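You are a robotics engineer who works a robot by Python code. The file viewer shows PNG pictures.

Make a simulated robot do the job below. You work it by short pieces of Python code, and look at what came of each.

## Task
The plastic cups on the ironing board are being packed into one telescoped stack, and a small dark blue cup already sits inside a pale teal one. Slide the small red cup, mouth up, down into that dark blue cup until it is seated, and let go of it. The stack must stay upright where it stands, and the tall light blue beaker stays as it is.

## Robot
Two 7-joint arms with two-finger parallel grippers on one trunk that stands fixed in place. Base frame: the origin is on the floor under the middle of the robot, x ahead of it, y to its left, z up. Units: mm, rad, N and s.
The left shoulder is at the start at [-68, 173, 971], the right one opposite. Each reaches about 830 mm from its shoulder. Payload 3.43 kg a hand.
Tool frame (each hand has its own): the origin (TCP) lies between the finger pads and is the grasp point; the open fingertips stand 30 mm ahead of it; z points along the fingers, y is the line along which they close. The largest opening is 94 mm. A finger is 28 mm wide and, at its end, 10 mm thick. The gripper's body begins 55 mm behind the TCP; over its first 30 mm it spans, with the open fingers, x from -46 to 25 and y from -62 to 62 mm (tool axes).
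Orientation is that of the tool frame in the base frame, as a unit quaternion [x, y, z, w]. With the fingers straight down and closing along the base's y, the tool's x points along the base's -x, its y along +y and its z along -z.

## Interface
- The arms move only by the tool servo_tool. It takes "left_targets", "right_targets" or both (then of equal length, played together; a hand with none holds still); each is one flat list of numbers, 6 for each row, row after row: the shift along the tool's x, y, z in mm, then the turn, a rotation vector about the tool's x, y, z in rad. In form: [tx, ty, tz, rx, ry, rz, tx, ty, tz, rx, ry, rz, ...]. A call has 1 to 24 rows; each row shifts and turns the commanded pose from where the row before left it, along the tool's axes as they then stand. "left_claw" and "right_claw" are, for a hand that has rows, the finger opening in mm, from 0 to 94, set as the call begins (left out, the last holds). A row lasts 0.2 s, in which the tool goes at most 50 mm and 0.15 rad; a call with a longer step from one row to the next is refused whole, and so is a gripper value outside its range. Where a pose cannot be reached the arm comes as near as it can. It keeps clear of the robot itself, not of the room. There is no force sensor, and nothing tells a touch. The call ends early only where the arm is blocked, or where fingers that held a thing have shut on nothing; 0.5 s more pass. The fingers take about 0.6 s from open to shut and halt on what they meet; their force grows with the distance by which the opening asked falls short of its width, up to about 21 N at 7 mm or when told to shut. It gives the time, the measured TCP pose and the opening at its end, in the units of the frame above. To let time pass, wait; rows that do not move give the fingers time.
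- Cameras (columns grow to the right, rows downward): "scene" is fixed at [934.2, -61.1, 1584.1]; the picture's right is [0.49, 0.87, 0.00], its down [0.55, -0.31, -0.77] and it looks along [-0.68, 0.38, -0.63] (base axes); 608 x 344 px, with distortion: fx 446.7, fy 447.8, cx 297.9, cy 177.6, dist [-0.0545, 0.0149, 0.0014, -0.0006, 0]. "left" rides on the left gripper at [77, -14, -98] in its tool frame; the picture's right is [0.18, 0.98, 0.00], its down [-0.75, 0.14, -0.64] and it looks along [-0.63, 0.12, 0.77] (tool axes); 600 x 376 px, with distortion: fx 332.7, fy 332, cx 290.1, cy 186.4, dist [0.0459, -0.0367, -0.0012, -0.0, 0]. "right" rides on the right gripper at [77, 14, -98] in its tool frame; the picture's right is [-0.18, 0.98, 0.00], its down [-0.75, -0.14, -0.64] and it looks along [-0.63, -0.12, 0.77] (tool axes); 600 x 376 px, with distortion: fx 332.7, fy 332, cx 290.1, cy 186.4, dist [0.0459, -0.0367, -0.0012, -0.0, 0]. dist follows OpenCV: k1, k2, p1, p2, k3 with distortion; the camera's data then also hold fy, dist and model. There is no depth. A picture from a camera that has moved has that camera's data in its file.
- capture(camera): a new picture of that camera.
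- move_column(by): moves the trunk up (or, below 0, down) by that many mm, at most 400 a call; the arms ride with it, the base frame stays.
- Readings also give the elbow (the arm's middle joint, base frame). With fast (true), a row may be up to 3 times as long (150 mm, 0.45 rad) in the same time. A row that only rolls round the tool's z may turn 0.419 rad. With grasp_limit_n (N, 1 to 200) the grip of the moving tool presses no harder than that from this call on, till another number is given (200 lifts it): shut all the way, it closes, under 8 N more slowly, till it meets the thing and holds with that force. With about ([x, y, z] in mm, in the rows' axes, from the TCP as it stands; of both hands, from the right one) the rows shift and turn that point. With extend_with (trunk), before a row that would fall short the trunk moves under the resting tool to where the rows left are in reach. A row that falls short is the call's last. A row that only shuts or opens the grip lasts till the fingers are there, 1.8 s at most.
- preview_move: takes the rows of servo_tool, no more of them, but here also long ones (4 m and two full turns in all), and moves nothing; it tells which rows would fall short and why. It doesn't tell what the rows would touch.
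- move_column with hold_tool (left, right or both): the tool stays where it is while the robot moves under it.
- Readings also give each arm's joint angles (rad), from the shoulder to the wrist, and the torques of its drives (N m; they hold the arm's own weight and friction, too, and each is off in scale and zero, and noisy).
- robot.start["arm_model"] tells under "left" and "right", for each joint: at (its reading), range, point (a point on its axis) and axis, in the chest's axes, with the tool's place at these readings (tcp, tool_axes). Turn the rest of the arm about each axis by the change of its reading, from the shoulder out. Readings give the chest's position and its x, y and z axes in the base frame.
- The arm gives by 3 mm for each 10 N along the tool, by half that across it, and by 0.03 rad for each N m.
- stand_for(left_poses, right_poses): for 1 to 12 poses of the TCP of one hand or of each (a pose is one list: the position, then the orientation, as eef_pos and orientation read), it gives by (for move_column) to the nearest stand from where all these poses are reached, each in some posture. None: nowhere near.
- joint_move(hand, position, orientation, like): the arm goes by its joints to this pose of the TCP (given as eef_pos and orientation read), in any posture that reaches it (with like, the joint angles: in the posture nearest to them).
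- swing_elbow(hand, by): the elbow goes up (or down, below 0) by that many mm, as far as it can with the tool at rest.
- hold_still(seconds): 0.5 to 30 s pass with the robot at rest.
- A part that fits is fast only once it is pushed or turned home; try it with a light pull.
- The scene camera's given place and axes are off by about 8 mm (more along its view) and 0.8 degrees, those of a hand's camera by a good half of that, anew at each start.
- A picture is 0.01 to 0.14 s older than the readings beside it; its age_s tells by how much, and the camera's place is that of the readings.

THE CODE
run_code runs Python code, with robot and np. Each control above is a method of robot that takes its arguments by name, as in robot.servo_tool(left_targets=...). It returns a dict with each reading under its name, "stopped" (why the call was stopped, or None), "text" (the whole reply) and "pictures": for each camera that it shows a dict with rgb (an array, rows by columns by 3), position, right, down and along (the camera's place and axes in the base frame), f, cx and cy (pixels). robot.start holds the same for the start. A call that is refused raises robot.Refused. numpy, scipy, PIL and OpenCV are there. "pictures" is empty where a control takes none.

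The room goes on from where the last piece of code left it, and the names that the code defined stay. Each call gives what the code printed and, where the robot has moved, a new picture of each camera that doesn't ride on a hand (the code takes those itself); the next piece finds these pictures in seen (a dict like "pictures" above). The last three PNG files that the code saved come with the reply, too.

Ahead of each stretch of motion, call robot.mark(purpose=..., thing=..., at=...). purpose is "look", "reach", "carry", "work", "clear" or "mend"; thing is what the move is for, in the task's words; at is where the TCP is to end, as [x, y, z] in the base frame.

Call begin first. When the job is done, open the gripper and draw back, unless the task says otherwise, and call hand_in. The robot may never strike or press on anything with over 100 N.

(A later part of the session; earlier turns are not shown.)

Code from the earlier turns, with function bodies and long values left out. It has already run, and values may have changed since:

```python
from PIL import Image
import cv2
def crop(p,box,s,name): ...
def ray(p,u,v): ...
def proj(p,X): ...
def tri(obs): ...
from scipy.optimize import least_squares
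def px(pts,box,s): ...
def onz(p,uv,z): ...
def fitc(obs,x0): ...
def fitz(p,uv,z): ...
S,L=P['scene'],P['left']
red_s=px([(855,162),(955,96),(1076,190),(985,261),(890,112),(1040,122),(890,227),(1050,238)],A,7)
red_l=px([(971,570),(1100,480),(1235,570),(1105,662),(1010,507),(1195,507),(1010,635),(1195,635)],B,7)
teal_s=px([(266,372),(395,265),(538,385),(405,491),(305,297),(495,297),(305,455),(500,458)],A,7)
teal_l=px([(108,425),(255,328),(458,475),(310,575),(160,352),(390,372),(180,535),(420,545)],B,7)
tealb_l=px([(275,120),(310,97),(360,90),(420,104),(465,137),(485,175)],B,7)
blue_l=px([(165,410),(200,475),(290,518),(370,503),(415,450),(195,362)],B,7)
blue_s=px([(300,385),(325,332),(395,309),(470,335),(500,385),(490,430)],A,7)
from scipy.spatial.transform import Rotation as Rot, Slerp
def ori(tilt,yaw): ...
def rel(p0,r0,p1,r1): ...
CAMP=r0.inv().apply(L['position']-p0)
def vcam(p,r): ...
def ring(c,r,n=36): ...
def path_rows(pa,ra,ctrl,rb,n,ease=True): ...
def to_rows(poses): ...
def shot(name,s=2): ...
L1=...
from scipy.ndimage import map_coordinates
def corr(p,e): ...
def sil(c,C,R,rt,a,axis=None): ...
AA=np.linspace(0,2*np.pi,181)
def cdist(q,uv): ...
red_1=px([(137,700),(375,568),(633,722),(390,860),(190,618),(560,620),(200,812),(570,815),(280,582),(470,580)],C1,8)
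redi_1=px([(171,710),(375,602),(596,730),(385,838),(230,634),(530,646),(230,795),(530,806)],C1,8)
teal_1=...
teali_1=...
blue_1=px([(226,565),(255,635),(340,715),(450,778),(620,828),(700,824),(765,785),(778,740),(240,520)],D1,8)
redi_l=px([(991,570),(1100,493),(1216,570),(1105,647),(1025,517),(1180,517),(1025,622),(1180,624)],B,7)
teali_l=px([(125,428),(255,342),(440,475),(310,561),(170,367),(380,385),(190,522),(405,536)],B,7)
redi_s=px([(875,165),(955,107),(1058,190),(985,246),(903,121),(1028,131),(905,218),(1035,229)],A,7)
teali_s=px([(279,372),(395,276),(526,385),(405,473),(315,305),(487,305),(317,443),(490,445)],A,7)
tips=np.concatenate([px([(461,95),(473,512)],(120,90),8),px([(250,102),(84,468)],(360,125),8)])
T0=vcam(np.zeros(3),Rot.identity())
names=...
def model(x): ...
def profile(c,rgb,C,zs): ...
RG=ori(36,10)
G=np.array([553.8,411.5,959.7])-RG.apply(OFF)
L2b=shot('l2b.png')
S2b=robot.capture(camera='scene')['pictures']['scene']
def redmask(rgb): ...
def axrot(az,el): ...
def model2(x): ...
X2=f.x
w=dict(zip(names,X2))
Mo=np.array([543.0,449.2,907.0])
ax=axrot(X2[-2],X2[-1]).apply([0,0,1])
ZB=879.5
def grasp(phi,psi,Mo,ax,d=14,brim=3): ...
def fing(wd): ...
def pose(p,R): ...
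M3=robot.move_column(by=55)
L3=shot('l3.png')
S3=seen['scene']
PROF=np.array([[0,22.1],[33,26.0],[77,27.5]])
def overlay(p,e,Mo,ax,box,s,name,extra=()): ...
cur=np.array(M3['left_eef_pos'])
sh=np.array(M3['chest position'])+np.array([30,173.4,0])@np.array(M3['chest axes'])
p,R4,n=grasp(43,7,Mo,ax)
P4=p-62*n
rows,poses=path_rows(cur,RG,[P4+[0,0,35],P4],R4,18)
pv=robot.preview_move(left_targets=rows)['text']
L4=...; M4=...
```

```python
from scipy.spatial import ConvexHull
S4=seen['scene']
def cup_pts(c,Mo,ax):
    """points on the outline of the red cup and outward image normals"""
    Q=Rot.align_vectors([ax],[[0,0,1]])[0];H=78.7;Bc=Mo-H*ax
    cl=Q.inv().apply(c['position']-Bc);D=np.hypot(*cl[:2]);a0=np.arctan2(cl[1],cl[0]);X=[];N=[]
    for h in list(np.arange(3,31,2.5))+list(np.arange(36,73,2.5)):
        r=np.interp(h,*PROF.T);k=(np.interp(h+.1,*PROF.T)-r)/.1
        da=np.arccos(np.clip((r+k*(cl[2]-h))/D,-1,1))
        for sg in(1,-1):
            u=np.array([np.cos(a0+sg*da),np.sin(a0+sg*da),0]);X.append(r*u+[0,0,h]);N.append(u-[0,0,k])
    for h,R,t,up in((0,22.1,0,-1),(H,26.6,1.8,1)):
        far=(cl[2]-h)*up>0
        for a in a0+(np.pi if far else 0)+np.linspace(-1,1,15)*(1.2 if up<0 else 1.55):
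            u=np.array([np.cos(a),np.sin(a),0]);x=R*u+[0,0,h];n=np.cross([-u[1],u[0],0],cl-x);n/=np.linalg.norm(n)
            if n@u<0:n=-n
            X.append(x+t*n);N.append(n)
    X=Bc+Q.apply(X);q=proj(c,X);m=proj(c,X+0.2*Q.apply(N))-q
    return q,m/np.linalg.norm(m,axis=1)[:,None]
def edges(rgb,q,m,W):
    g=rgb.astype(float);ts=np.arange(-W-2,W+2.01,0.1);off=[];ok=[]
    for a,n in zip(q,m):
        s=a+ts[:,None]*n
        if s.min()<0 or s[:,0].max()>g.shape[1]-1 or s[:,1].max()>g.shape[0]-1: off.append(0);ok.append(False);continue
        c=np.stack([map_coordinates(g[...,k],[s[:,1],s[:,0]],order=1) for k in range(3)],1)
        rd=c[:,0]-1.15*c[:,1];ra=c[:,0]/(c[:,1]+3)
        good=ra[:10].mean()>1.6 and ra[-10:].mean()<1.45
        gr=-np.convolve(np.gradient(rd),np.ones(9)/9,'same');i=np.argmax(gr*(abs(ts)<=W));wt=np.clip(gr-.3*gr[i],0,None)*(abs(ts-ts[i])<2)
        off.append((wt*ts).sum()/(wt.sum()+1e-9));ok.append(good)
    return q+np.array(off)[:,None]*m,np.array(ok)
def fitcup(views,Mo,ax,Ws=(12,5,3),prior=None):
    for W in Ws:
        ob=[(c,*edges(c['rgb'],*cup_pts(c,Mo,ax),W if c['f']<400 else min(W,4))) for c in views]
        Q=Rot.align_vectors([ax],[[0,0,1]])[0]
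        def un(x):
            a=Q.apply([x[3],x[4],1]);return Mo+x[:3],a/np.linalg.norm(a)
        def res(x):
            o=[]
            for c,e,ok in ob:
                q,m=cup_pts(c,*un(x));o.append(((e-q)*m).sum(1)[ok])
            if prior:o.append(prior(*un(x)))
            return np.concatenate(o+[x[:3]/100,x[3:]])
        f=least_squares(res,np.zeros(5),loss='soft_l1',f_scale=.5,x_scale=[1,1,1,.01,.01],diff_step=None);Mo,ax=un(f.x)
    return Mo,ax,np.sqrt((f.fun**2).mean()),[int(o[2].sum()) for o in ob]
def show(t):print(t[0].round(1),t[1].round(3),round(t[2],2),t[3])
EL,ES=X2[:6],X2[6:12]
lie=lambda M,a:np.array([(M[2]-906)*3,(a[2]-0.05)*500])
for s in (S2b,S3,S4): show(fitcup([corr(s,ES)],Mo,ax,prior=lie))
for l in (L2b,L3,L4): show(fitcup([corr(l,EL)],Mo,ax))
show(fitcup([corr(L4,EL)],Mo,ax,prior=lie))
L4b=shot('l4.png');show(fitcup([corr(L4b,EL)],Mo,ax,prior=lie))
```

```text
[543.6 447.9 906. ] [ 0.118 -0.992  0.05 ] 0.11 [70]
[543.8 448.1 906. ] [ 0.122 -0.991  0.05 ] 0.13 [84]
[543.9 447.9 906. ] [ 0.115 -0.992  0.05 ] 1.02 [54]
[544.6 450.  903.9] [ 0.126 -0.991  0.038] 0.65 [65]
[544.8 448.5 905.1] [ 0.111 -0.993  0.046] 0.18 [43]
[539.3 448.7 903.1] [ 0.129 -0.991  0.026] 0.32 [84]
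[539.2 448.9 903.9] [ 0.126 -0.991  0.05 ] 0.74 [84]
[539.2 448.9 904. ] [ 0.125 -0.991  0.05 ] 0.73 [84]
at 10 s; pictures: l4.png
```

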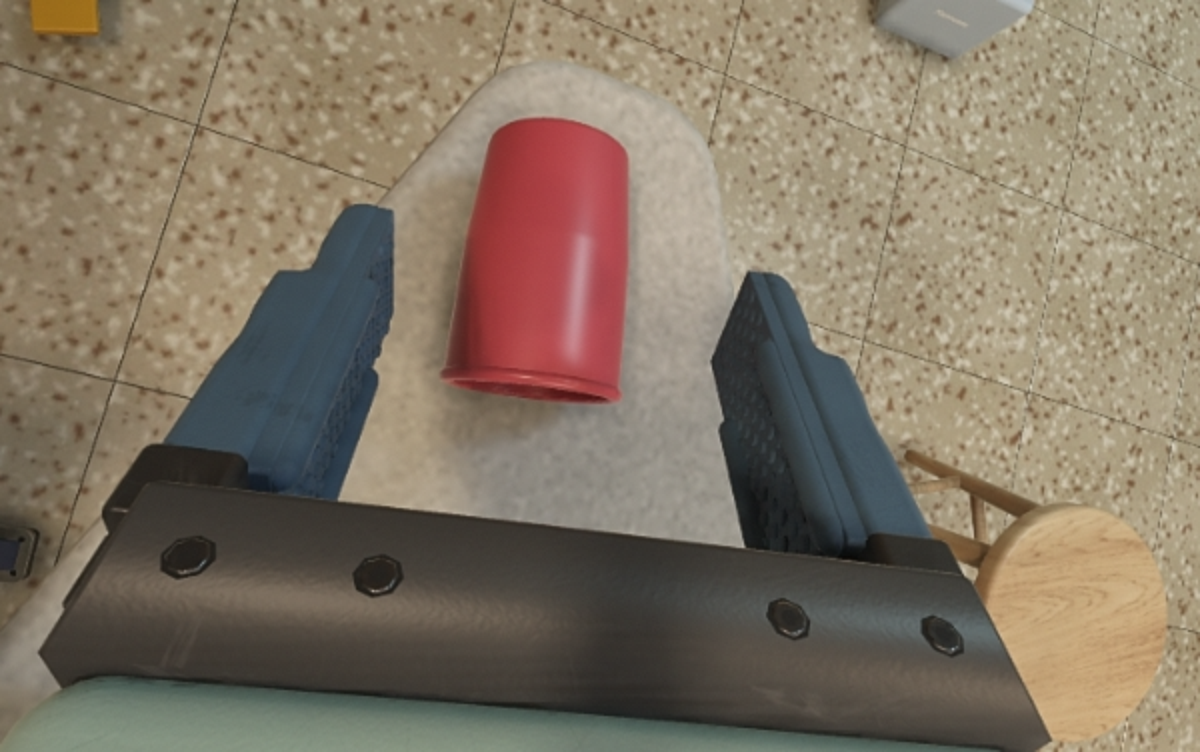

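```python
def cup_pts_s(c,Mo,ax,s):
    c2=dict(c);c2['position']=Mo+(c['position']-Mo)/s;return cup_pts(c2,Mo,ax)
def getobs(p,e,M,a,prior=None):
    c=corr(p,e);M,a,_,_=fitcup([c],M,a,prior=prior);q,m=cup_pts(c,M,a);E_,ok=edges(p['rgb'],q,m,2.5)
    return E_,ok&(abs(((E_-q)*m).sum(1))<1.5)
up=np.array([0,0,1.]);Mu=np.array([w['rx'],w['ry'],w['rz']]);stand=lambda M,a:np.r_[(M[2]-959)*3,a[:2]*500]
OB={'L':getobs(L,EL,Mu,up,stand),'L1':getobs(L1,EL,Mu,up,stand),'S':getobs(S,ES,Mu,up,stand),'L2':getobs(L2b,EL,Mo,ax),'L3':getobs(L3,EL,Mo,ax),'L4':getobs(L4,EL,Mo,ax),'S3':getobs(S3,ES,Mo,ax,lie)}
PV={'L':L,'L1':L1,'L2':L2b,'L3':L3,'L4':L4}
N0=len(names)
def model3(x,tipw=1):
    v=dict(zip(names,x));e=x[:6];s=x[6:12];y=x[N0:N0+6];nz=x[N0+6:].reshape(-1,6)
    C={k:corr(p,e+d) for (k,p),d in zip(PV.items(),nz)};sc=C['S']=C['S3']=corr(S,s);l0,l1=C['L'],C['L1']
    red=np.array([v['rx'],v['ry'],v['rz']]);te=(v['tx'],v['ty'],v['tz']);bl=(v['bx'],v['by'],v['bz']);rt=v['rt'];tb=(v['tx'],v['ty'],v['zb'])
    O=[(l0,red,v['rR'],rt,red_l),(l0,red,v['rR'],-rt,redi_l),(l1,red,v['rR'],rt,red_1),(l1,red,v['rR'],-rt,redi_1),(sc,red,v['rR'],rt,red_s),(sc,red,v['rR'],-rt,redi_s),
       (l0,te,v['tR'],rt,teal_l),(l0,te,v['tR'],-rt,teali_l),(l1,te,v['tR'],rt,teal_1),(l1,te,v['tR'],-rt,teali_1),(sc,te,v['tR'],rt,teal_s),(sc,te,v['tR'],-rt,teali_s),
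       (l0,bl,v['rR'],-rt,blue_l),(l1,bl,v['rR'],-rt,blue_1),(sc,bl,v['rR'],-rt,blue_s),(l0,tb,v['tb'],0,tealb_l)]
    out=[cdist(sil(c,Cc,R,t,AA),uv)/0.5 for c,Cc,R,t,uv in O]
    a=axrot(y[3],y[4]).apply([0,0,1])
    for k,(E_,ok) in OB.items():
        q,m=cup_pts_s(C[k],*((red,up) if k in('L','L1','S') else (y[:3],a)),y[5]);out.append(((E_-q)*m).sum(1)[ok]/1.0)
    h=v['hw'];z=v['tipz'];g=47.1+v['rb']-22
    out.append((proj(corr(T0,e),np.array([[h,-g,z],[-h,-g,z],[h,g,z],[-h,g,z]]))-tips).ravel()/0.7*tipw)
    out.append(np.r_[e[:3]/3.5,e[3:]/0.006,s[:3]/[7,7,14],s[3:]/0.011,(z-30)/1.5,(v['rb']-22)/0.7,(h-13.5)/1,(v['rz']-78.7*y[5]-v['zb'])/.2,(y[2]-28.2*y[5]-v['zb'])/.5,(y[4]-.04)/.01])
    out.append((nz/[.7,.7,.7,.002,.002,.002]).ravel())
    return out
f=least_squares(lambda x:np.concatenate(model3(x)),np.r_[X2,1,np.zeros(30)],x_scale='jac',max_nfev=15)
sd=np.sqrt(np.diag(np.linalg.inv(f.jac.T@f.jac)))
for n_,a,b in zip(names+['mx','my','mz','az','el','sc'],f.x,sd):print(n_,round(a,4),round(b,4))
for o in model3(f.x)[-3:]:print(o.round(1))
print([round(float(np.sqrt((o**2).mean())),2) for o in model3(f.x)]);X3=f.x
```

```text
ex 0.8198 0.4669
ey -1.4786 0.783
ez -10.605 1.0422
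er1 0.0043 0.0026
er2 0.0066 0.0026
er3 -0.0006 0.0021
sx 5.6169 3.7025
sy 2.1577 4.3888
sz -1.0207 4.2892
sr1 -0.0086 0.0051
sr2 -0.0014 0.0046
sr3 0.0069 0.0049
rx 551.1895 0.9397
ry 413.4329 0.7312
rz 958.0 1.0442
rR 26.607 0.1285
rt 1.7713 0.05
tx 538.5458 1.2415
ty 240.558 0.8506
tz 968.1723 1.1794
tR 32.5177 0.1664
bx 538.0718 1.2906
by 240.6867 0.8661
bz 962.4694 1.2188
zb 878.9433 1.2241
rb 22.961 0.3643
tb 27.7766 0.6196
hw 13.7407 0.2075
tipz 28.2427 0.9856
mx 540.7523 0.8344
my 448.2658 0.5823
mz 906.3047 1.0706
az -1.4447 0.0043
el 0.0434 0.0045
sc 1.0024 0.0043
[-0.1 -0.6 -0.   0.2 -0.7  0.5 -0.3 -0.3]
[ 0.2 -0.4 -3.   0.7  1.1 -0.1  0.8  0.3 -0.1 -0.8 -0.1  0.6 -1.2  1.4  0.2  0.9 -1.8  0.3]
[-0.2 -0.5  0.1  0.3 -0.5 -0.4  1.2 -0.9  0.2  0.7  0.7 -0.1 -1.   0.7 -0.8 -0.2 -0.3  0.1  0.8  0.3 -0.7  0.1  0.7  0.1  1.6  0.8  0.3 -0.7  1.   0.2]
[0.62, 0.67, 0.64, 0.73, 0.89, 0.69, 0.65, 0.55, 0.88, 0.71, 0.7, 0.56, 0.77, 0.56, 0.29, 0.64, 0.18, 0.23, 0.19, 0.56, 0.21, 0.36, 0.17, 0.41, 1.06, 0.65]
at 10 s; pictures: none, as the robot has not moved
```

```python
EL,ES=X3[:6],X3[6:12];w=dict(zip(names,X3));ZB=878.8
Mo=np.array([540.3,448.4,906.3]);ax=axrot(-1.4447,0.043).apply([0,0,1])
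P5,R5,n=grasp(43,7,Mo,ax,d=14,brim=5)
cur=(np.array(M4['left_eef_pos'])+P4)/2
rows,poses=path_rows(cur,R4,[P5-35*n,P5],R5,6)
pv=robot.preview_move(left_targets=rows)['text'];print(pv)
if 'every row' in pv:
    robot.mark(purpose='reach',thing='small red cup',at=P5.tolist())
    M5=robot.servo_tool(left_targets=rows);print(M5['text']);print(P5,R5.as_quat())
    L5=shot('l5.png')
def toolcam(p):
    c=corr(T0,EL);c['rgb']=p['rgb'];return c
Mt,at=R5.inv().apply(Mo-P5),R5.inv().apply(ax);print(Mt,at)
show(fitcup([toolcam(L5)],Mt,at))
```

```text
every row is in reach
time: 11.8
left_eef_pos: [538.1, 443.2, 922.5]
left_orientation: [0.591, 0.711, 0.291, -0.245]
left_width: 77.8
left_joint angles: [0.044, 0.955, -0.255, 0.799, -0.958, 1.215, -1.248]
left_joint torques: [-5.36, -18.77, -0.78, -6.72, -0.88, -0.02, -0.09]
left_elbow: [254.0, 247.9, 1136.2]
right_eef_pos: [296.8, 2.9, 1230.1]
right_orientation: [-0.001, 1.0, 0.0, 0.0]
right_width: 93.8
right_joint angles: [-0.803, 0.332, 0.037, 1.147, -0.344, 1.833, 0.756]
right_joint torques: [-4.84, -8.88, 1.5, -5.05, 0.1, 0.07, -0.14]
right_elbow: [86.3, -178.0, 1325.9]
left joints allow a turn about the tool's z of: [1.745, -4.538]
trunk travel left (down, up): [-304.0, 31.0]
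chest position: [-74.0, 0.6, 1033.1]
chest axes: [[0.993, 0.0, -0.118], [0.0, 1.0, 0.0], [0.118, 0.0, 0.993]]
[538.81970106 443.89517013 923.07404459] [ 0.59153798  0.709892    0.29167058 -0.24711222]
[-8.80281245  0.         15.04539271] [-0.68199836 -0.         -0.7313537 ]
[-7.7  1.4 12.3] [-0.691  0.001 -0.723] 0.32 [70]
at 12 s; pictures: scene, l5.png
```

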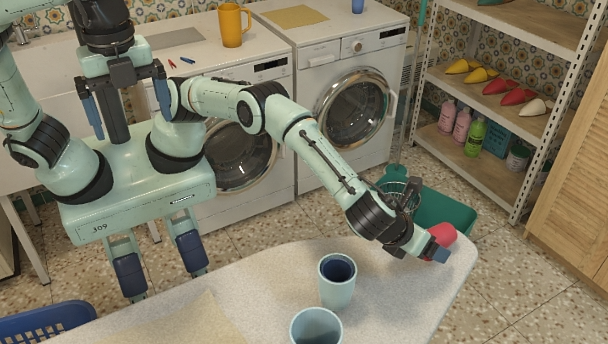

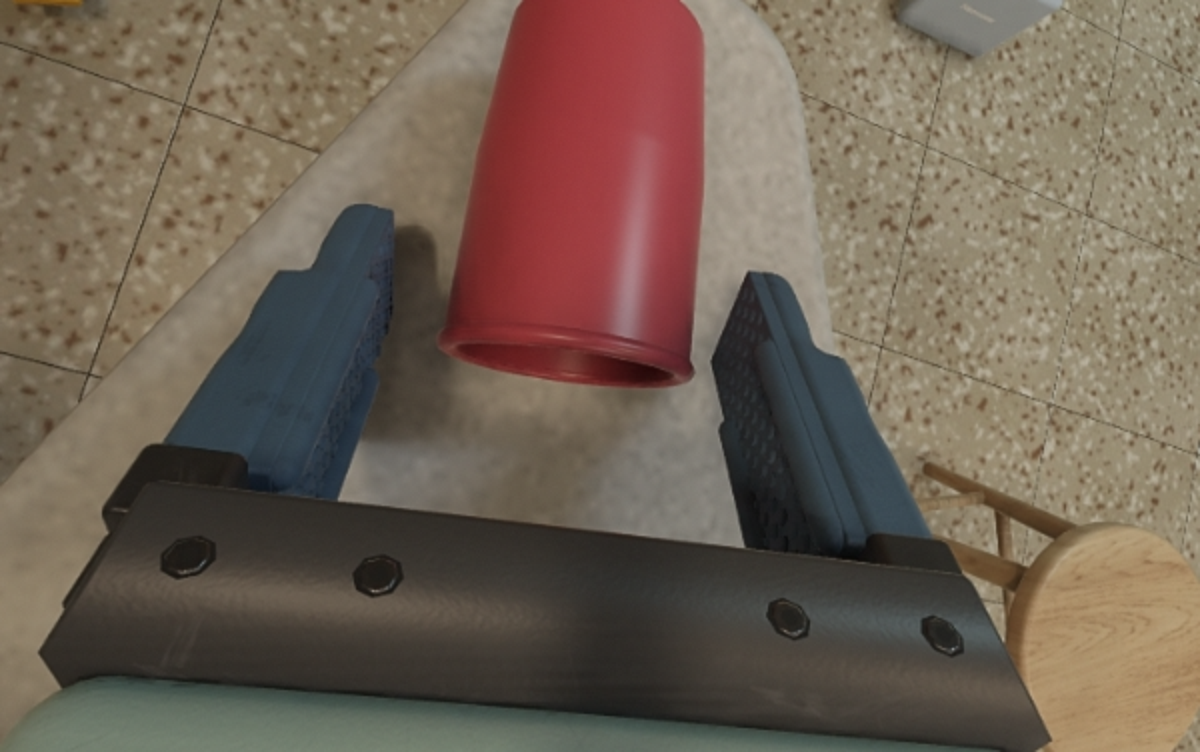

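```python
M6=robot.servo_tool(left_targets=[0.]*6,left_claw=0,grasp_limit_n=15);print(M6['text'])
L6=shot('l6.png');t=fitcup([toolcam(L6)],Mt,at);show(t);Mt,at=t[:2]
```

```text
time: 12.7
left_eef_pos: [538.1, 443.2, 922.4]
left_orientation: [0.591, 0.711, 0.291, -0.245]
left_width: 54.7
left_joint angles: [0.044, 0.955, -0.255, 0.799, -0.956, 1.215, -1.248]
left_joint torques: [-5.78, -19.08, -0.97, -6.61, -0.89, 0.08, -0.06]
left_elbow: [254.0, 247.9, 1136.2]
right_eef_pos: [296.8, 3.0, 1230.1]
right_orientation: [-0.001, 1.0, 0.0, 0.0]
right_width: 93.8
right_joint angles: [-0.803, 0.332, 0.037, 1.147, -0.344, 1.833, 0.756]
right_joint torques: [-4.78, -8.68, 1.59, -5.52, 0.12, 0.08, -0.15]
right_elbow: [86.3, -178.0, 1325.9]
left joints allow a turn about the tool's z of: [1.745, -4.538]
trunk travel left (down, up): [-304.0, 31.0]
chest position: [-74.0, 0.6, 1033.1]
chest axes: [[0.993, 0.0, -0.118], [0.0, 1.0, 0.0], [0.118, 0.0, 0.993]]
[-8.1 -0.2 12.5] [-0.703 -0.017 -0.711] 0.62 [67]
at 13 s; pictures: scene, l6.png
```

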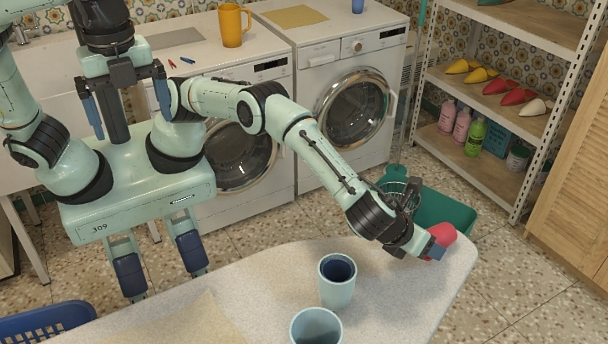

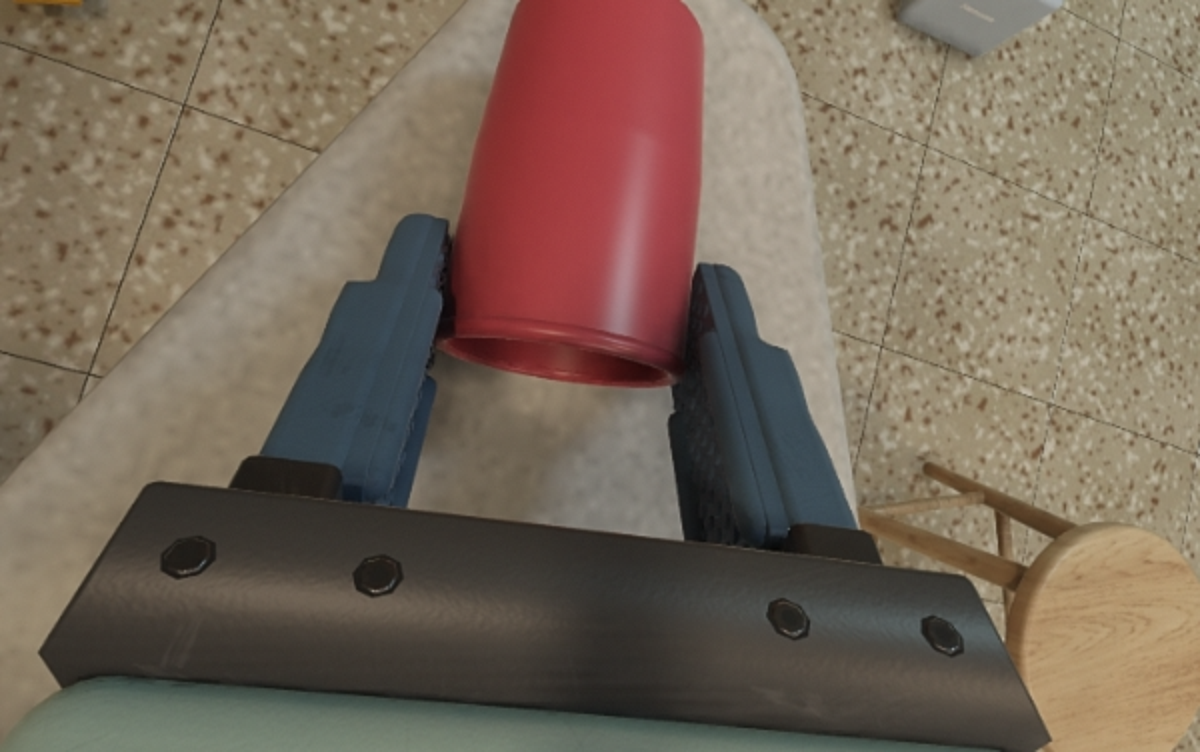

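```python
ST=np.array([538.6,240.4]);ZT=970.0
R7=ori(44,0);P7=np.array([*ST,ZT+18+78.7])-R7.apply([-8,0,12.5])
rows,poses=path_rows(P5,R5,[P5+[-12,0,130],P7+[-5,110,35],P7],R7,20)
Qt=Rot.align_vectors([at],[[0,0,1]])[0]
cupP=np.concatenate([Mt+Qt.apply(ring([0,0,h-78.7],r_,16)) for h,r_ in[(0,22.2),(33,26),(80,28.5)]])
for a,b in poses:
    X=a+b.apply(cupP);print(a.round(),'low',X[:,2].min().round(),'dist',(np.linalg.norm(X[:,:2]-ST,axis=1).min()-34.5).round(),'cam',(a+b.apply(CAMP)).round())
print(np.linalg.norm(np.reshape(rows,(-1,6))[:,3:],axis=1).max(),np.linalg.norm(np.reshape(rows,(-1,6))[:,:3],axis=1).max())
safe=all(((a+b.apply(cupP))[:,2].min()>ZT+15) or np.linalg.norm((a+b.apply(cupP))[:,:2]-ST,axis=1).min()>90 for a,b in poses)
pv=robot.preview_move(left_targets=rows)['text'];print(pv,safe)
if 'every row' in pv and safe:
    robot.mark(purpose='carry',thing='small red cup',at=P7.tolist())
    M7=robot.servo_tool(left_targets=rows);print(M7['text']);print(P7,R7.as_quat())
    L7=shot('l7.png');show(fitcup([toolcam(L7)],Mt,at))
```

```text
[539. 444. 923.] low 880.0 dist 169.0 cam [ 513.  427. 1044.]
[538. 444. 932.] low 889.0 dist 168.0 cam [ 510.  429. 1052.]
[537. 443. 943.] low 899.0 dist 165.0 cam [ 505.  432. 1063.]
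[536. 442. 957.] low 910.0 dist 162.0 cam [ 498.  434. 1076.]
[534. 439. 972.] low 921.0 dist 156.0 cam [ 491.  436. 1089.]
[533. 434. 988.] low 932.0 dist 149.0 cam [ 482.  436. 1103.]
[ 531.  428. 1005.] low 943.0 dist 140.0 cam [ 473.  434. 1115.]
[ 529.  420. 1020.] low 953.0 dist 129.0 cam [ 463.  429. 1126.]
[ 528.  410. 1035.] low 962.0 dist 116.0 cam [ 453.  422. 1134.]
[ 526.  397. 1048.] low 970.0 dist 101.0 cam [ 444.  412. 1140.]
[ 525.  383. 1058.] low 977.0 dist 85.0 cam [ 435.  399. 1143.]
[ 524.  368. 1067.] low 983.0 dist 67.0 cam [ 426.  383. 1144.]
[ 523.  352. 1074.] low 987.0 dist 49.0 cam [ 419.  365. 1142.]
[ 523.  334. 1078.] low 990.0 dist 31.0 cam [ 413.  346. 1137.]
[ 523.  317. 1080.] low 992.0 dist 13.0 cam [ 409.  325. 1131.]
[ 523.  301. 1081.] low 992.0 dist -4.0 cam [ 405.  305. 1123.]
[ 523.  285. 1080.] low 992.0 dist -19.0 cam [ 403.  285. 1115.]
[ 523.  270. 1078.] low 991.0 dist -29.0 cam [ 402.  267. 1106.]
[ 523.  258. 1075.] low 990.0 dist -33.0 cam [ 401.  251. 1099.]
[ 524.  248. 1072.] low 989.0 dist -23.0 cam [ 401.  237. 1092.]
[ 524.  240. 1070.] low 988.0 dist -14.0 cam [ 401.  228. 1087.]
0.12815670494496795 17.823886840671026
every row is in reach True
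time: 17.3
left_eef_pos: [525.1, 240.8, 1069.7]
left_orientation: [0.0, 0.927, -0.003, 0.376]
left_width: 54.5
left_joint angles: [-0.187, 0.234, -0.171, 1.662, -0.553, 0.398, 0.288]
left_joint torques: [-3.91, -12.32, 1.51, -6.91, -0.22, -0.86, -0.03]
left_elbow: [99.1, 263.5, 1306.1]
right_eef_pos: [296.9, 3.1, 1230.1]
right_orientation: [-0.001, 1.0, 0.0, 0.0]
right_width: 93.8
right_joint angles: [-0.803, 0.332, 0.037, 1.147, -0.344, 1.833, 0.756]
right_joint torques: [-4.82, -9.23, 1.24, -5.17, 0.12, 0.07, -0.15]
right_elbow: [86.3, -178.0, 1325.9]
left joints allow a turn about the tool's z of: [3.665, -4.014]
trunk travel left (down, up): [-304.0, 31.0]
chest position: [-74.0, 0.7, 1033.1]
chest axes: [[0.993, 0.0, -0.1181], [0.0, 1.0, -0.0001], [0.1181, 0.0001, 0.993]]
[ 524.16205197  240.4        1070.13448054] [0.         0.92718385 0.         0.37460659]
[-7.2 -0.3 12. ] [-0.686 -0.017 -0.728] 0.56 [67]
at 17 s; pictures: scene, l7.png
```

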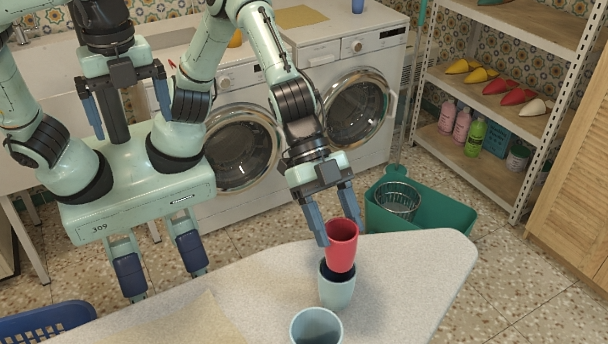

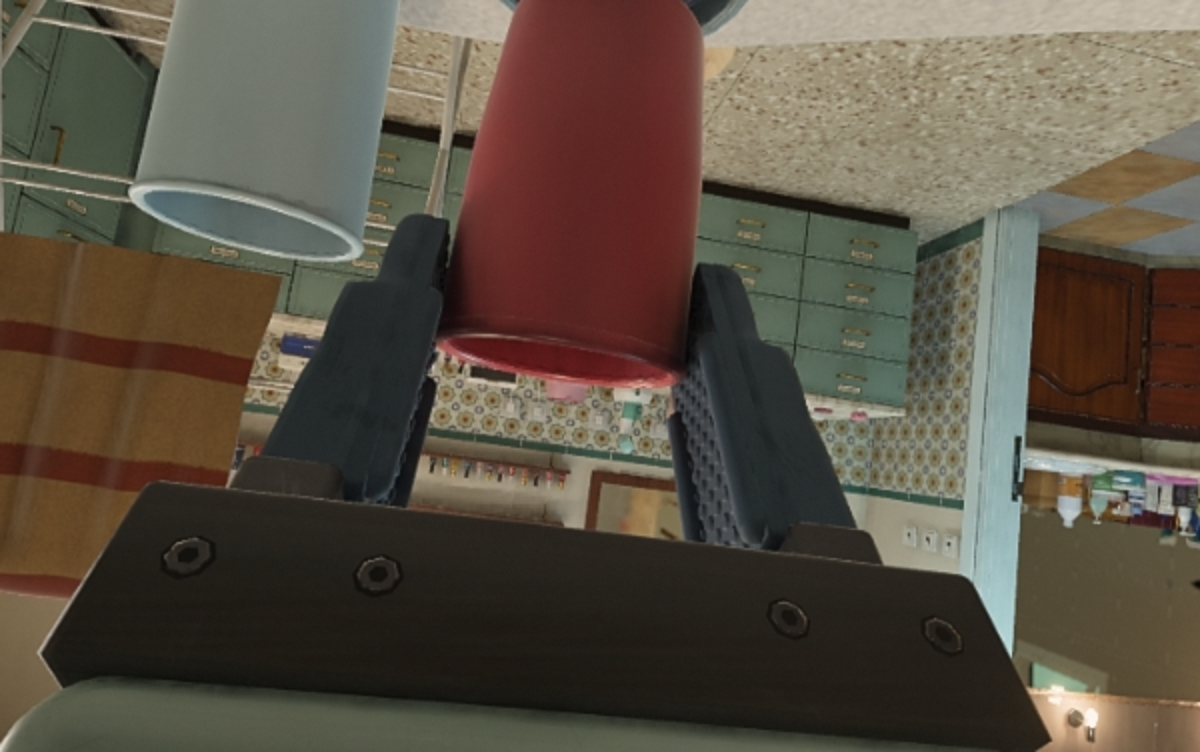

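```python
S7=seen['scene']
def report(Lp,Sp,M0,a0=np.array([0,0,1.])):
    out=[]
    for nm,vs in (('hand',[corr(Lp,EL)]),('scene',[corr(Sp,ES)]),('both',[corr(Lp,EL),corr(Sp,ES)])):
        t=fitcup(vs,M0,a0,Ws=(6,4,2.5),prior=(lambda M,a:np.array([(M[2]-M0[2])*2])) if nm=='scene' else None)
        print(nm,'rim',t[0].round(1),'bottom',(t[0]-78.7*t[1]).round(1),t[1].round(3),round(t[2],2),t[3]);out.append(t)
    return out
M0=np.array(M7['left_eef_pos'])+R7.apply([-7.7,0,12.3]);print(M0)
o=report(L7,S7,M0)
stack=[((w['tx'],w['ty'],w['tz']),w['tR'],1.8),((w['tx'],w['ty'],w['tz']),w['tR'],-1.8),((w['bx'],w['by'],w['bz']),26.6,-1.8)]
overlay(S7,ES,*o[2][:2],(295,205,385,315),9,'a.png',stack)
overlay(L7,EL,*o[2][:2],(190,-40,410,210),4,'b.png',stack)
crop(L7,(230,0,390,60),8,'c.png')
```

```text
[ 539.18321442  240.8        1066.20098991]
hand rim [ 538.7  240.  1065.4] bottom [539.5 241.2 986.7] [-0.009 -0.014  1.   ] 0.56 [62]
scene rim [ 541.5  239.9 1066.1] bottom [541.8 241.7 987.4] [-0.004 -0.023  1.   ] 0.77 [75]
both rim [ 539.6  240.1 1065. ] bottom [541.2 241.3 986.3] [-0.02  -0.016  1.   ] 0.73 [67, 73]
at 17 s; pictures: a.png, b.png, c.png
```

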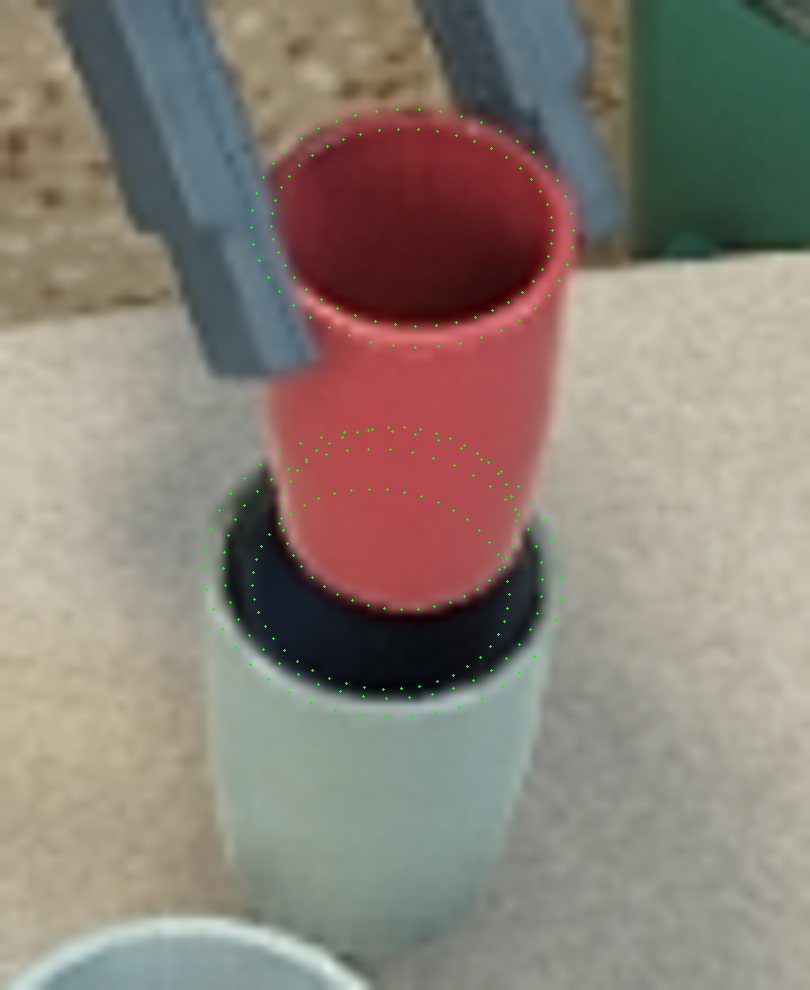

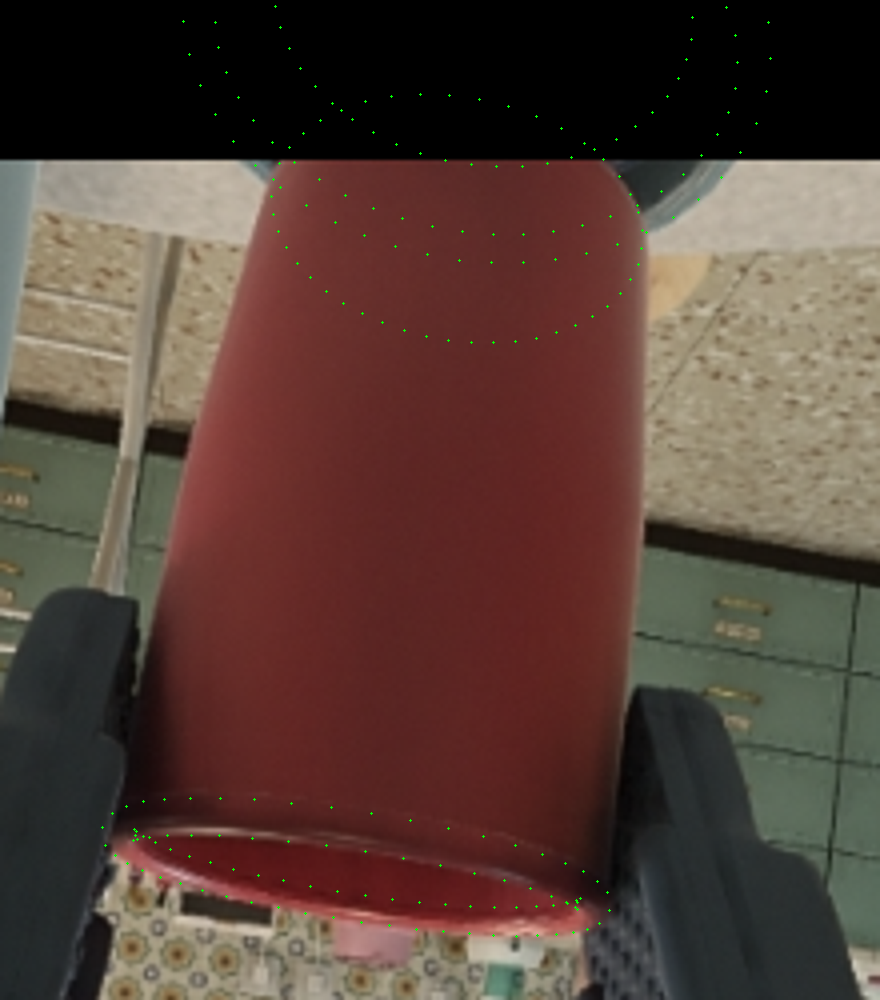

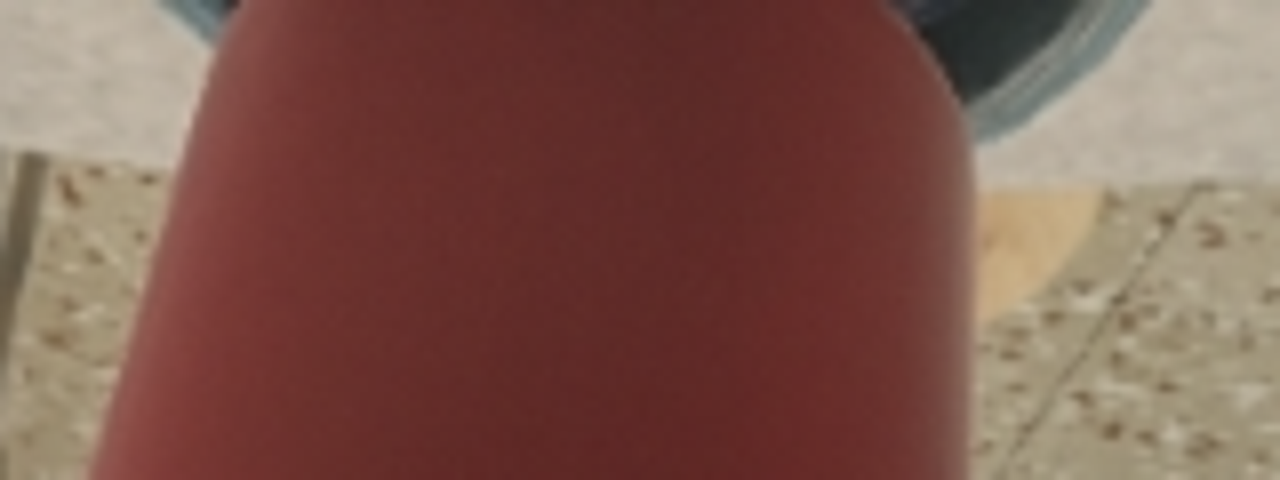

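```python
MT=np.array([-7.7,-0.2,12.3])
R8=Rot.align_vectors([[0,0,1]],[[-0.012,-0.016,1]])[0]*R7
P8=P7+R7.apply(MT)+[-1.7,0.2,-20]-R8.apply(MT)
rows,_=path_rows(P7,R7,[P8+[0,0,9],P8],R8,4)
robot.mark(purpose='carry',thing='small red cup',at=P8.tolist())
M8=robot.servo_tool(left_targets=rows);print(M8['left_eef_pos'],M8['left_orientation'],M8['left_width'],M8['left_joint torques'],P8,R8.as_quat())
L8=shot('l8.png');S8=robot.capture(camera='scene')['pictures']['scene']
o=report(L8,S8,np.array(M8['left_eef_pos'])+R8.apply(MT))
overlay(S8,ES,*o[2][:2],(295,205,385,315),9,'a.png',stack)
overlay(L8,EL,*o[2][:2],(190,-40,410,210),4,'b.png',stack)
crop(L8,(215,0,405,70),7,'c.png')
```

```text
[521.6, 241.4, 1049.7] [-0.003, 0.929, -0.008, 0.37] 54.5 [-3.39, -11.97, 1.89, -6.76, -0.11, -0.9, -0.06] [ 522.50502619  240.65729896 1050.29954637] [-0.0029964   0.92938481 -0.00741636  0.3690256 ]
hand rim [ 536.2  239.3 1044.1] bottom [536.2 239.7 965.4] [ 0.    -0.005  1.   ] 0.53 [65]
scene rim [ 539.9  239.4 1045.9] bottom [539.5 240.1 967.2] [ 0.006 -0.009  1.   ] 1.04 [74]
both rim [ 537.7  239.6 1043.8] bottom [537.8 239.9 965.1] [-0.    -0.003  1.   ] 0.88 [67, 72]
at 18 s; pictures: scene, a.png, b.png, c.png
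```

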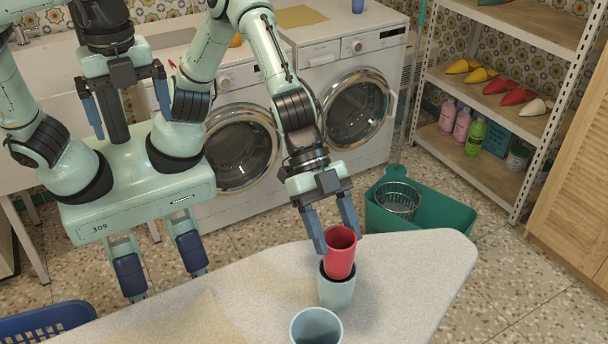

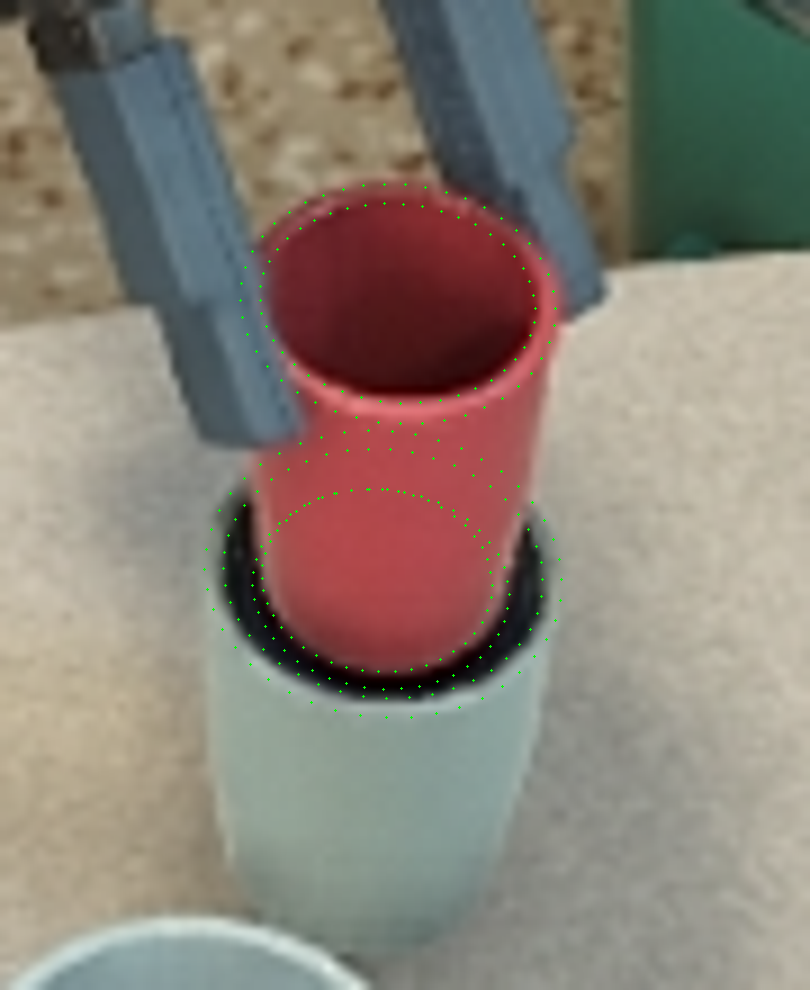

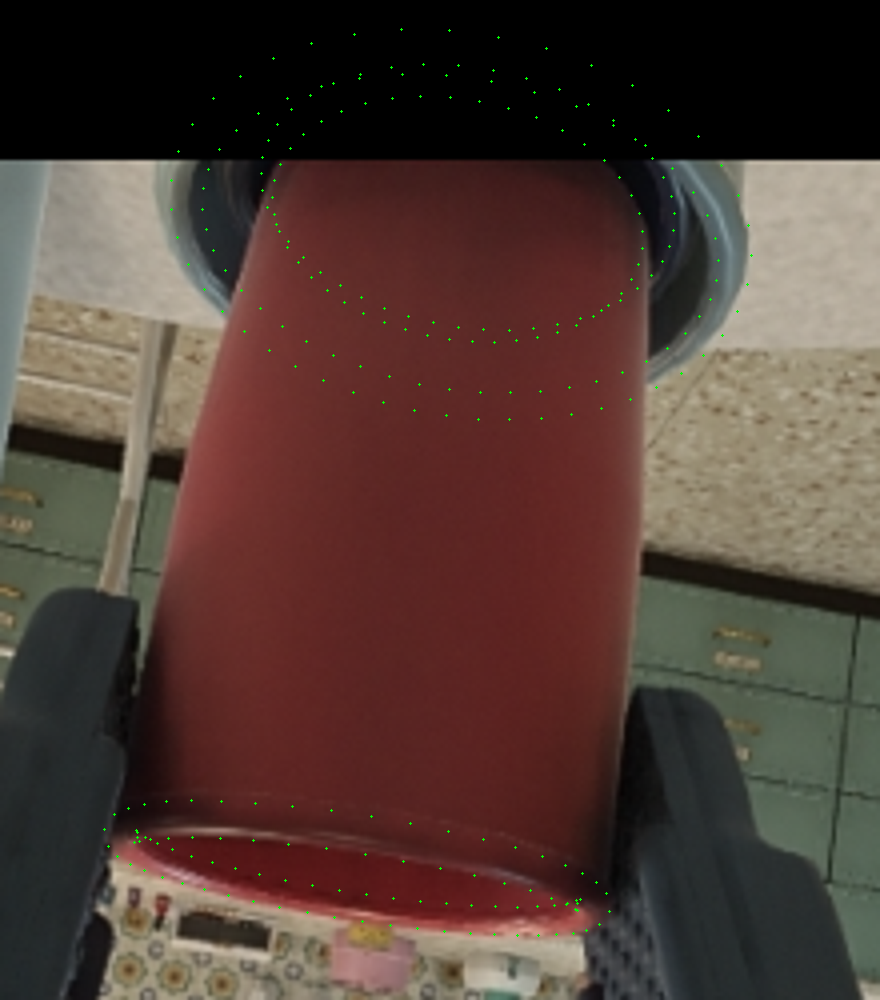

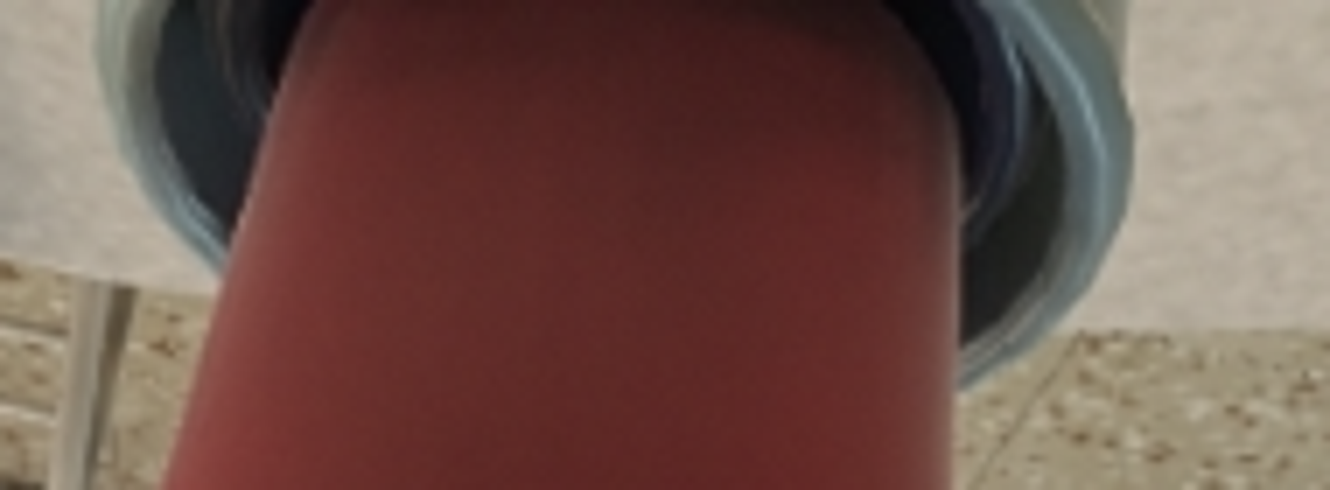

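```python
P9=P8+[0.2,-0.2,-23]
rows,_=path_rows(P8,R8,[P9],R8,6)
robot.mark(purpose='work',thing='small red cup',at=P9.tolist())
M9=robot.servo_tool(left_targets=rows);print(M9['stopped'],M9['left_eef_pos'],M9['left_orientation'],M9['left_width'],M9['left_joint torques'],P9)
L9=shot('l9.png');S9=robot.capture(camera='scene')['pictures']['scene']
for l in (L8,L9): show(fitcup([toolcam(l)],Mt,at,Ws=(5,3,2.5)))
o=report(L9,S9,np.array(M9['left_eef_pos'])+R8.apply(MT))
overlay(S9,ES,*o[2][:2],(295,205,385,315),9,'a.png',stack)
crop(L9,(200,0,400,110),7,'c.png')
```

```text
None [522.2, 239.8, 1035.0] [-0.004, 0.926, -0.008, 0.377] 54.5 [-1.84, -5.55, 0.3, -1.56, 0.02, 0.7, -0.05] [ 522.70502619  240.45729896 1027.29954637]
[-7.1 -0.4 12.1] [-0.685 -0.02  -0.728] 0.54 [65]
[-7.3 -0.3 12.1] [-0.694 -0.016 -0.719] 0.6 [55]
hand rim [ 535.5  240.  1029.5] bottom [535.7 240.1 950.8] [-0.003 -0.001  1.   ] 0.6 [55]
scene rim [ 541.1  238.5 1031.3] bottom [535.5 242.4 952.9] [ 0.071 -0.05   0.996] 0.86 [73]
both rim [ 537.7  240.2 1029.5] bottom [536.5 240.3 950.8] [ 0.016 -0.001  1.   ] 1.0 [59, 73]
at 20 s; pictures: scene, l9.png, a.png, c.png
```

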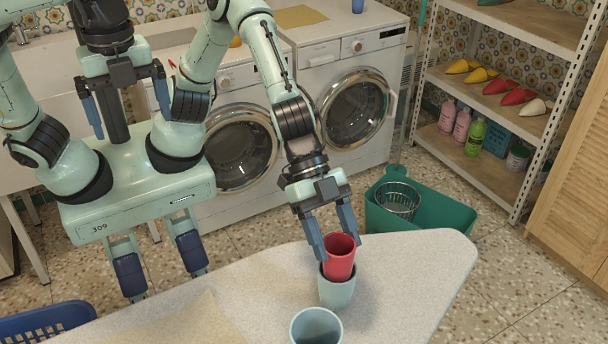

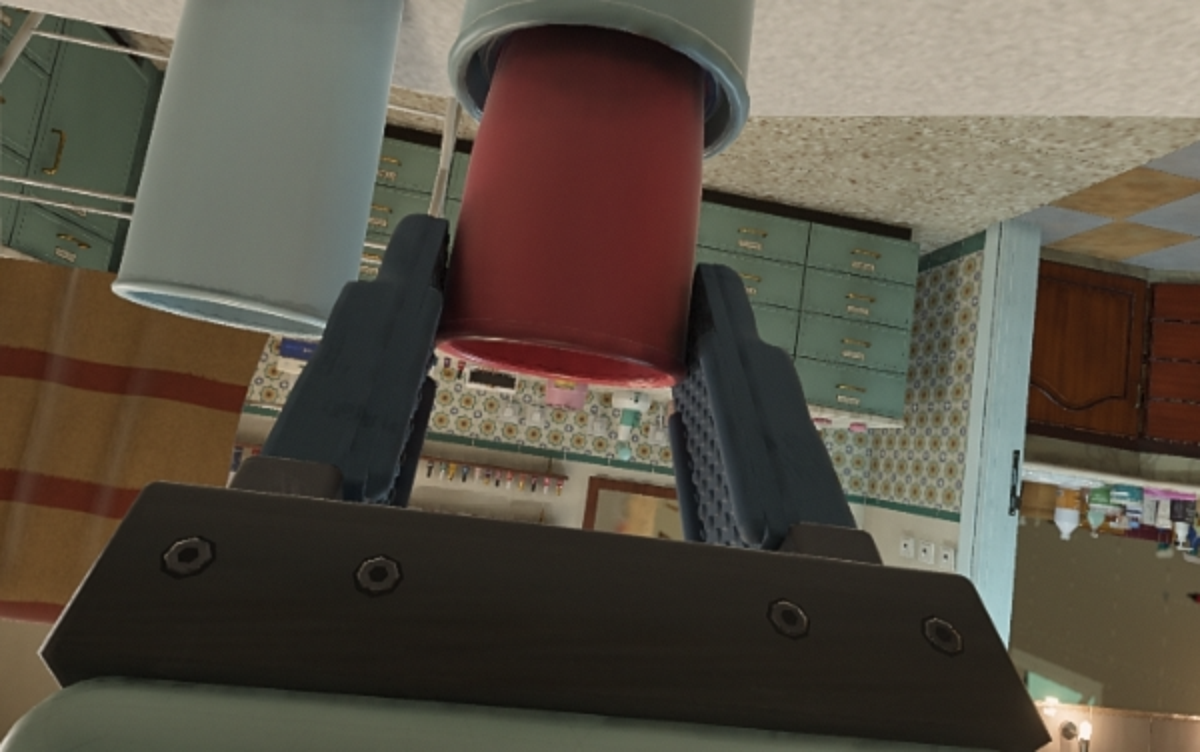

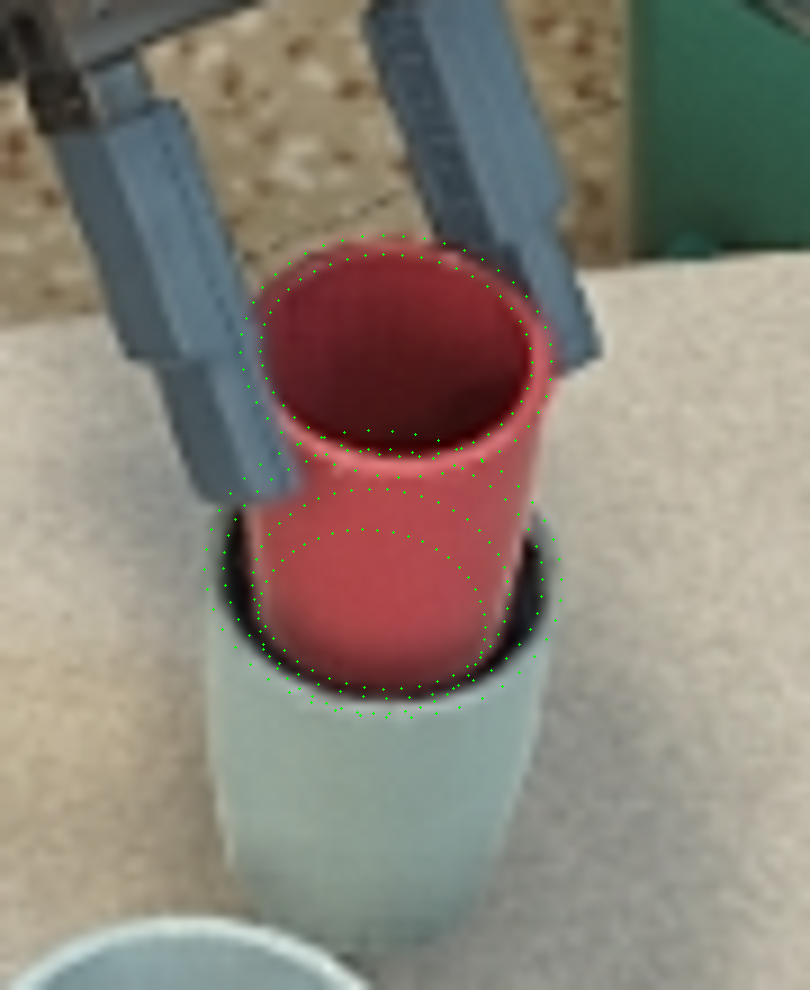

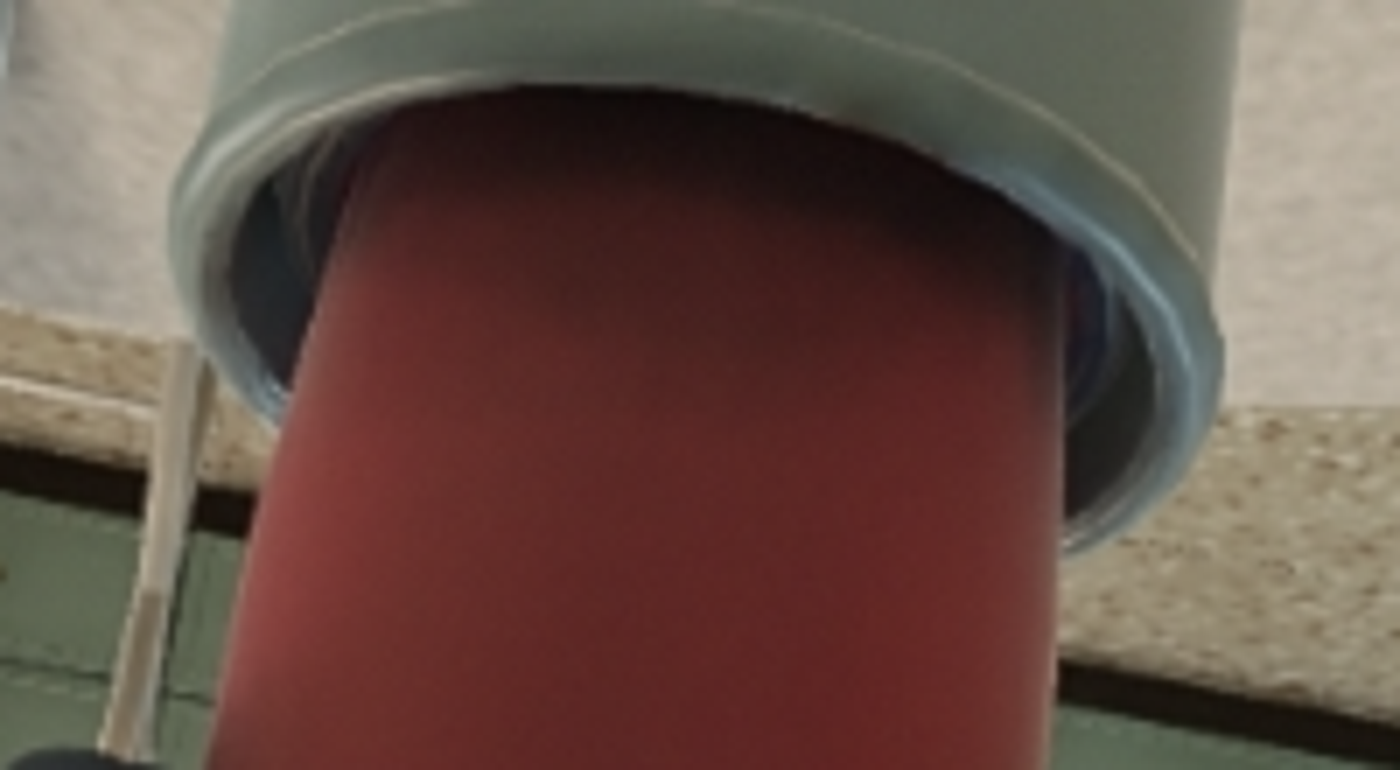

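```python
def avg(cam,n=8):
    ps=[robot.capture(camera=cam)['pictures'][cam] for _ in range(n)];p=dict(ps[-1]);p['f32']=np.mean([q['rgb'].astype(np.float32) for q in ps],0);p['rgb']=p['f32'].round().astype(np.uint8);return p
def bright(p,box,s,name,g=0.5,gain=1.3):
    a=p.get('f32',p['rgb']).astype(np.float32)[box[1]:box[3],box[0]:box[2]];a=cv2.resize(a,None,fx=s,fy=s,interpolation=cv2.INTER_CUBIC)
    a=(np.clip(a/255*gain,0,1)**g*255).astype(np.uint8);Image.fromarray(a).save(name);return a
L9a=avg('left',5)
bright(L9a,(215,0,385,95),8,'a.png',0.55,2)
bright(L8,(215,0,385,70),8,'b.png',0.55,2)
bright(L5,(210,140,360,205),9,'c.png',0.7,1.2)
```

```text
at 20 s; pictures: a.png, b.png, c.png
```

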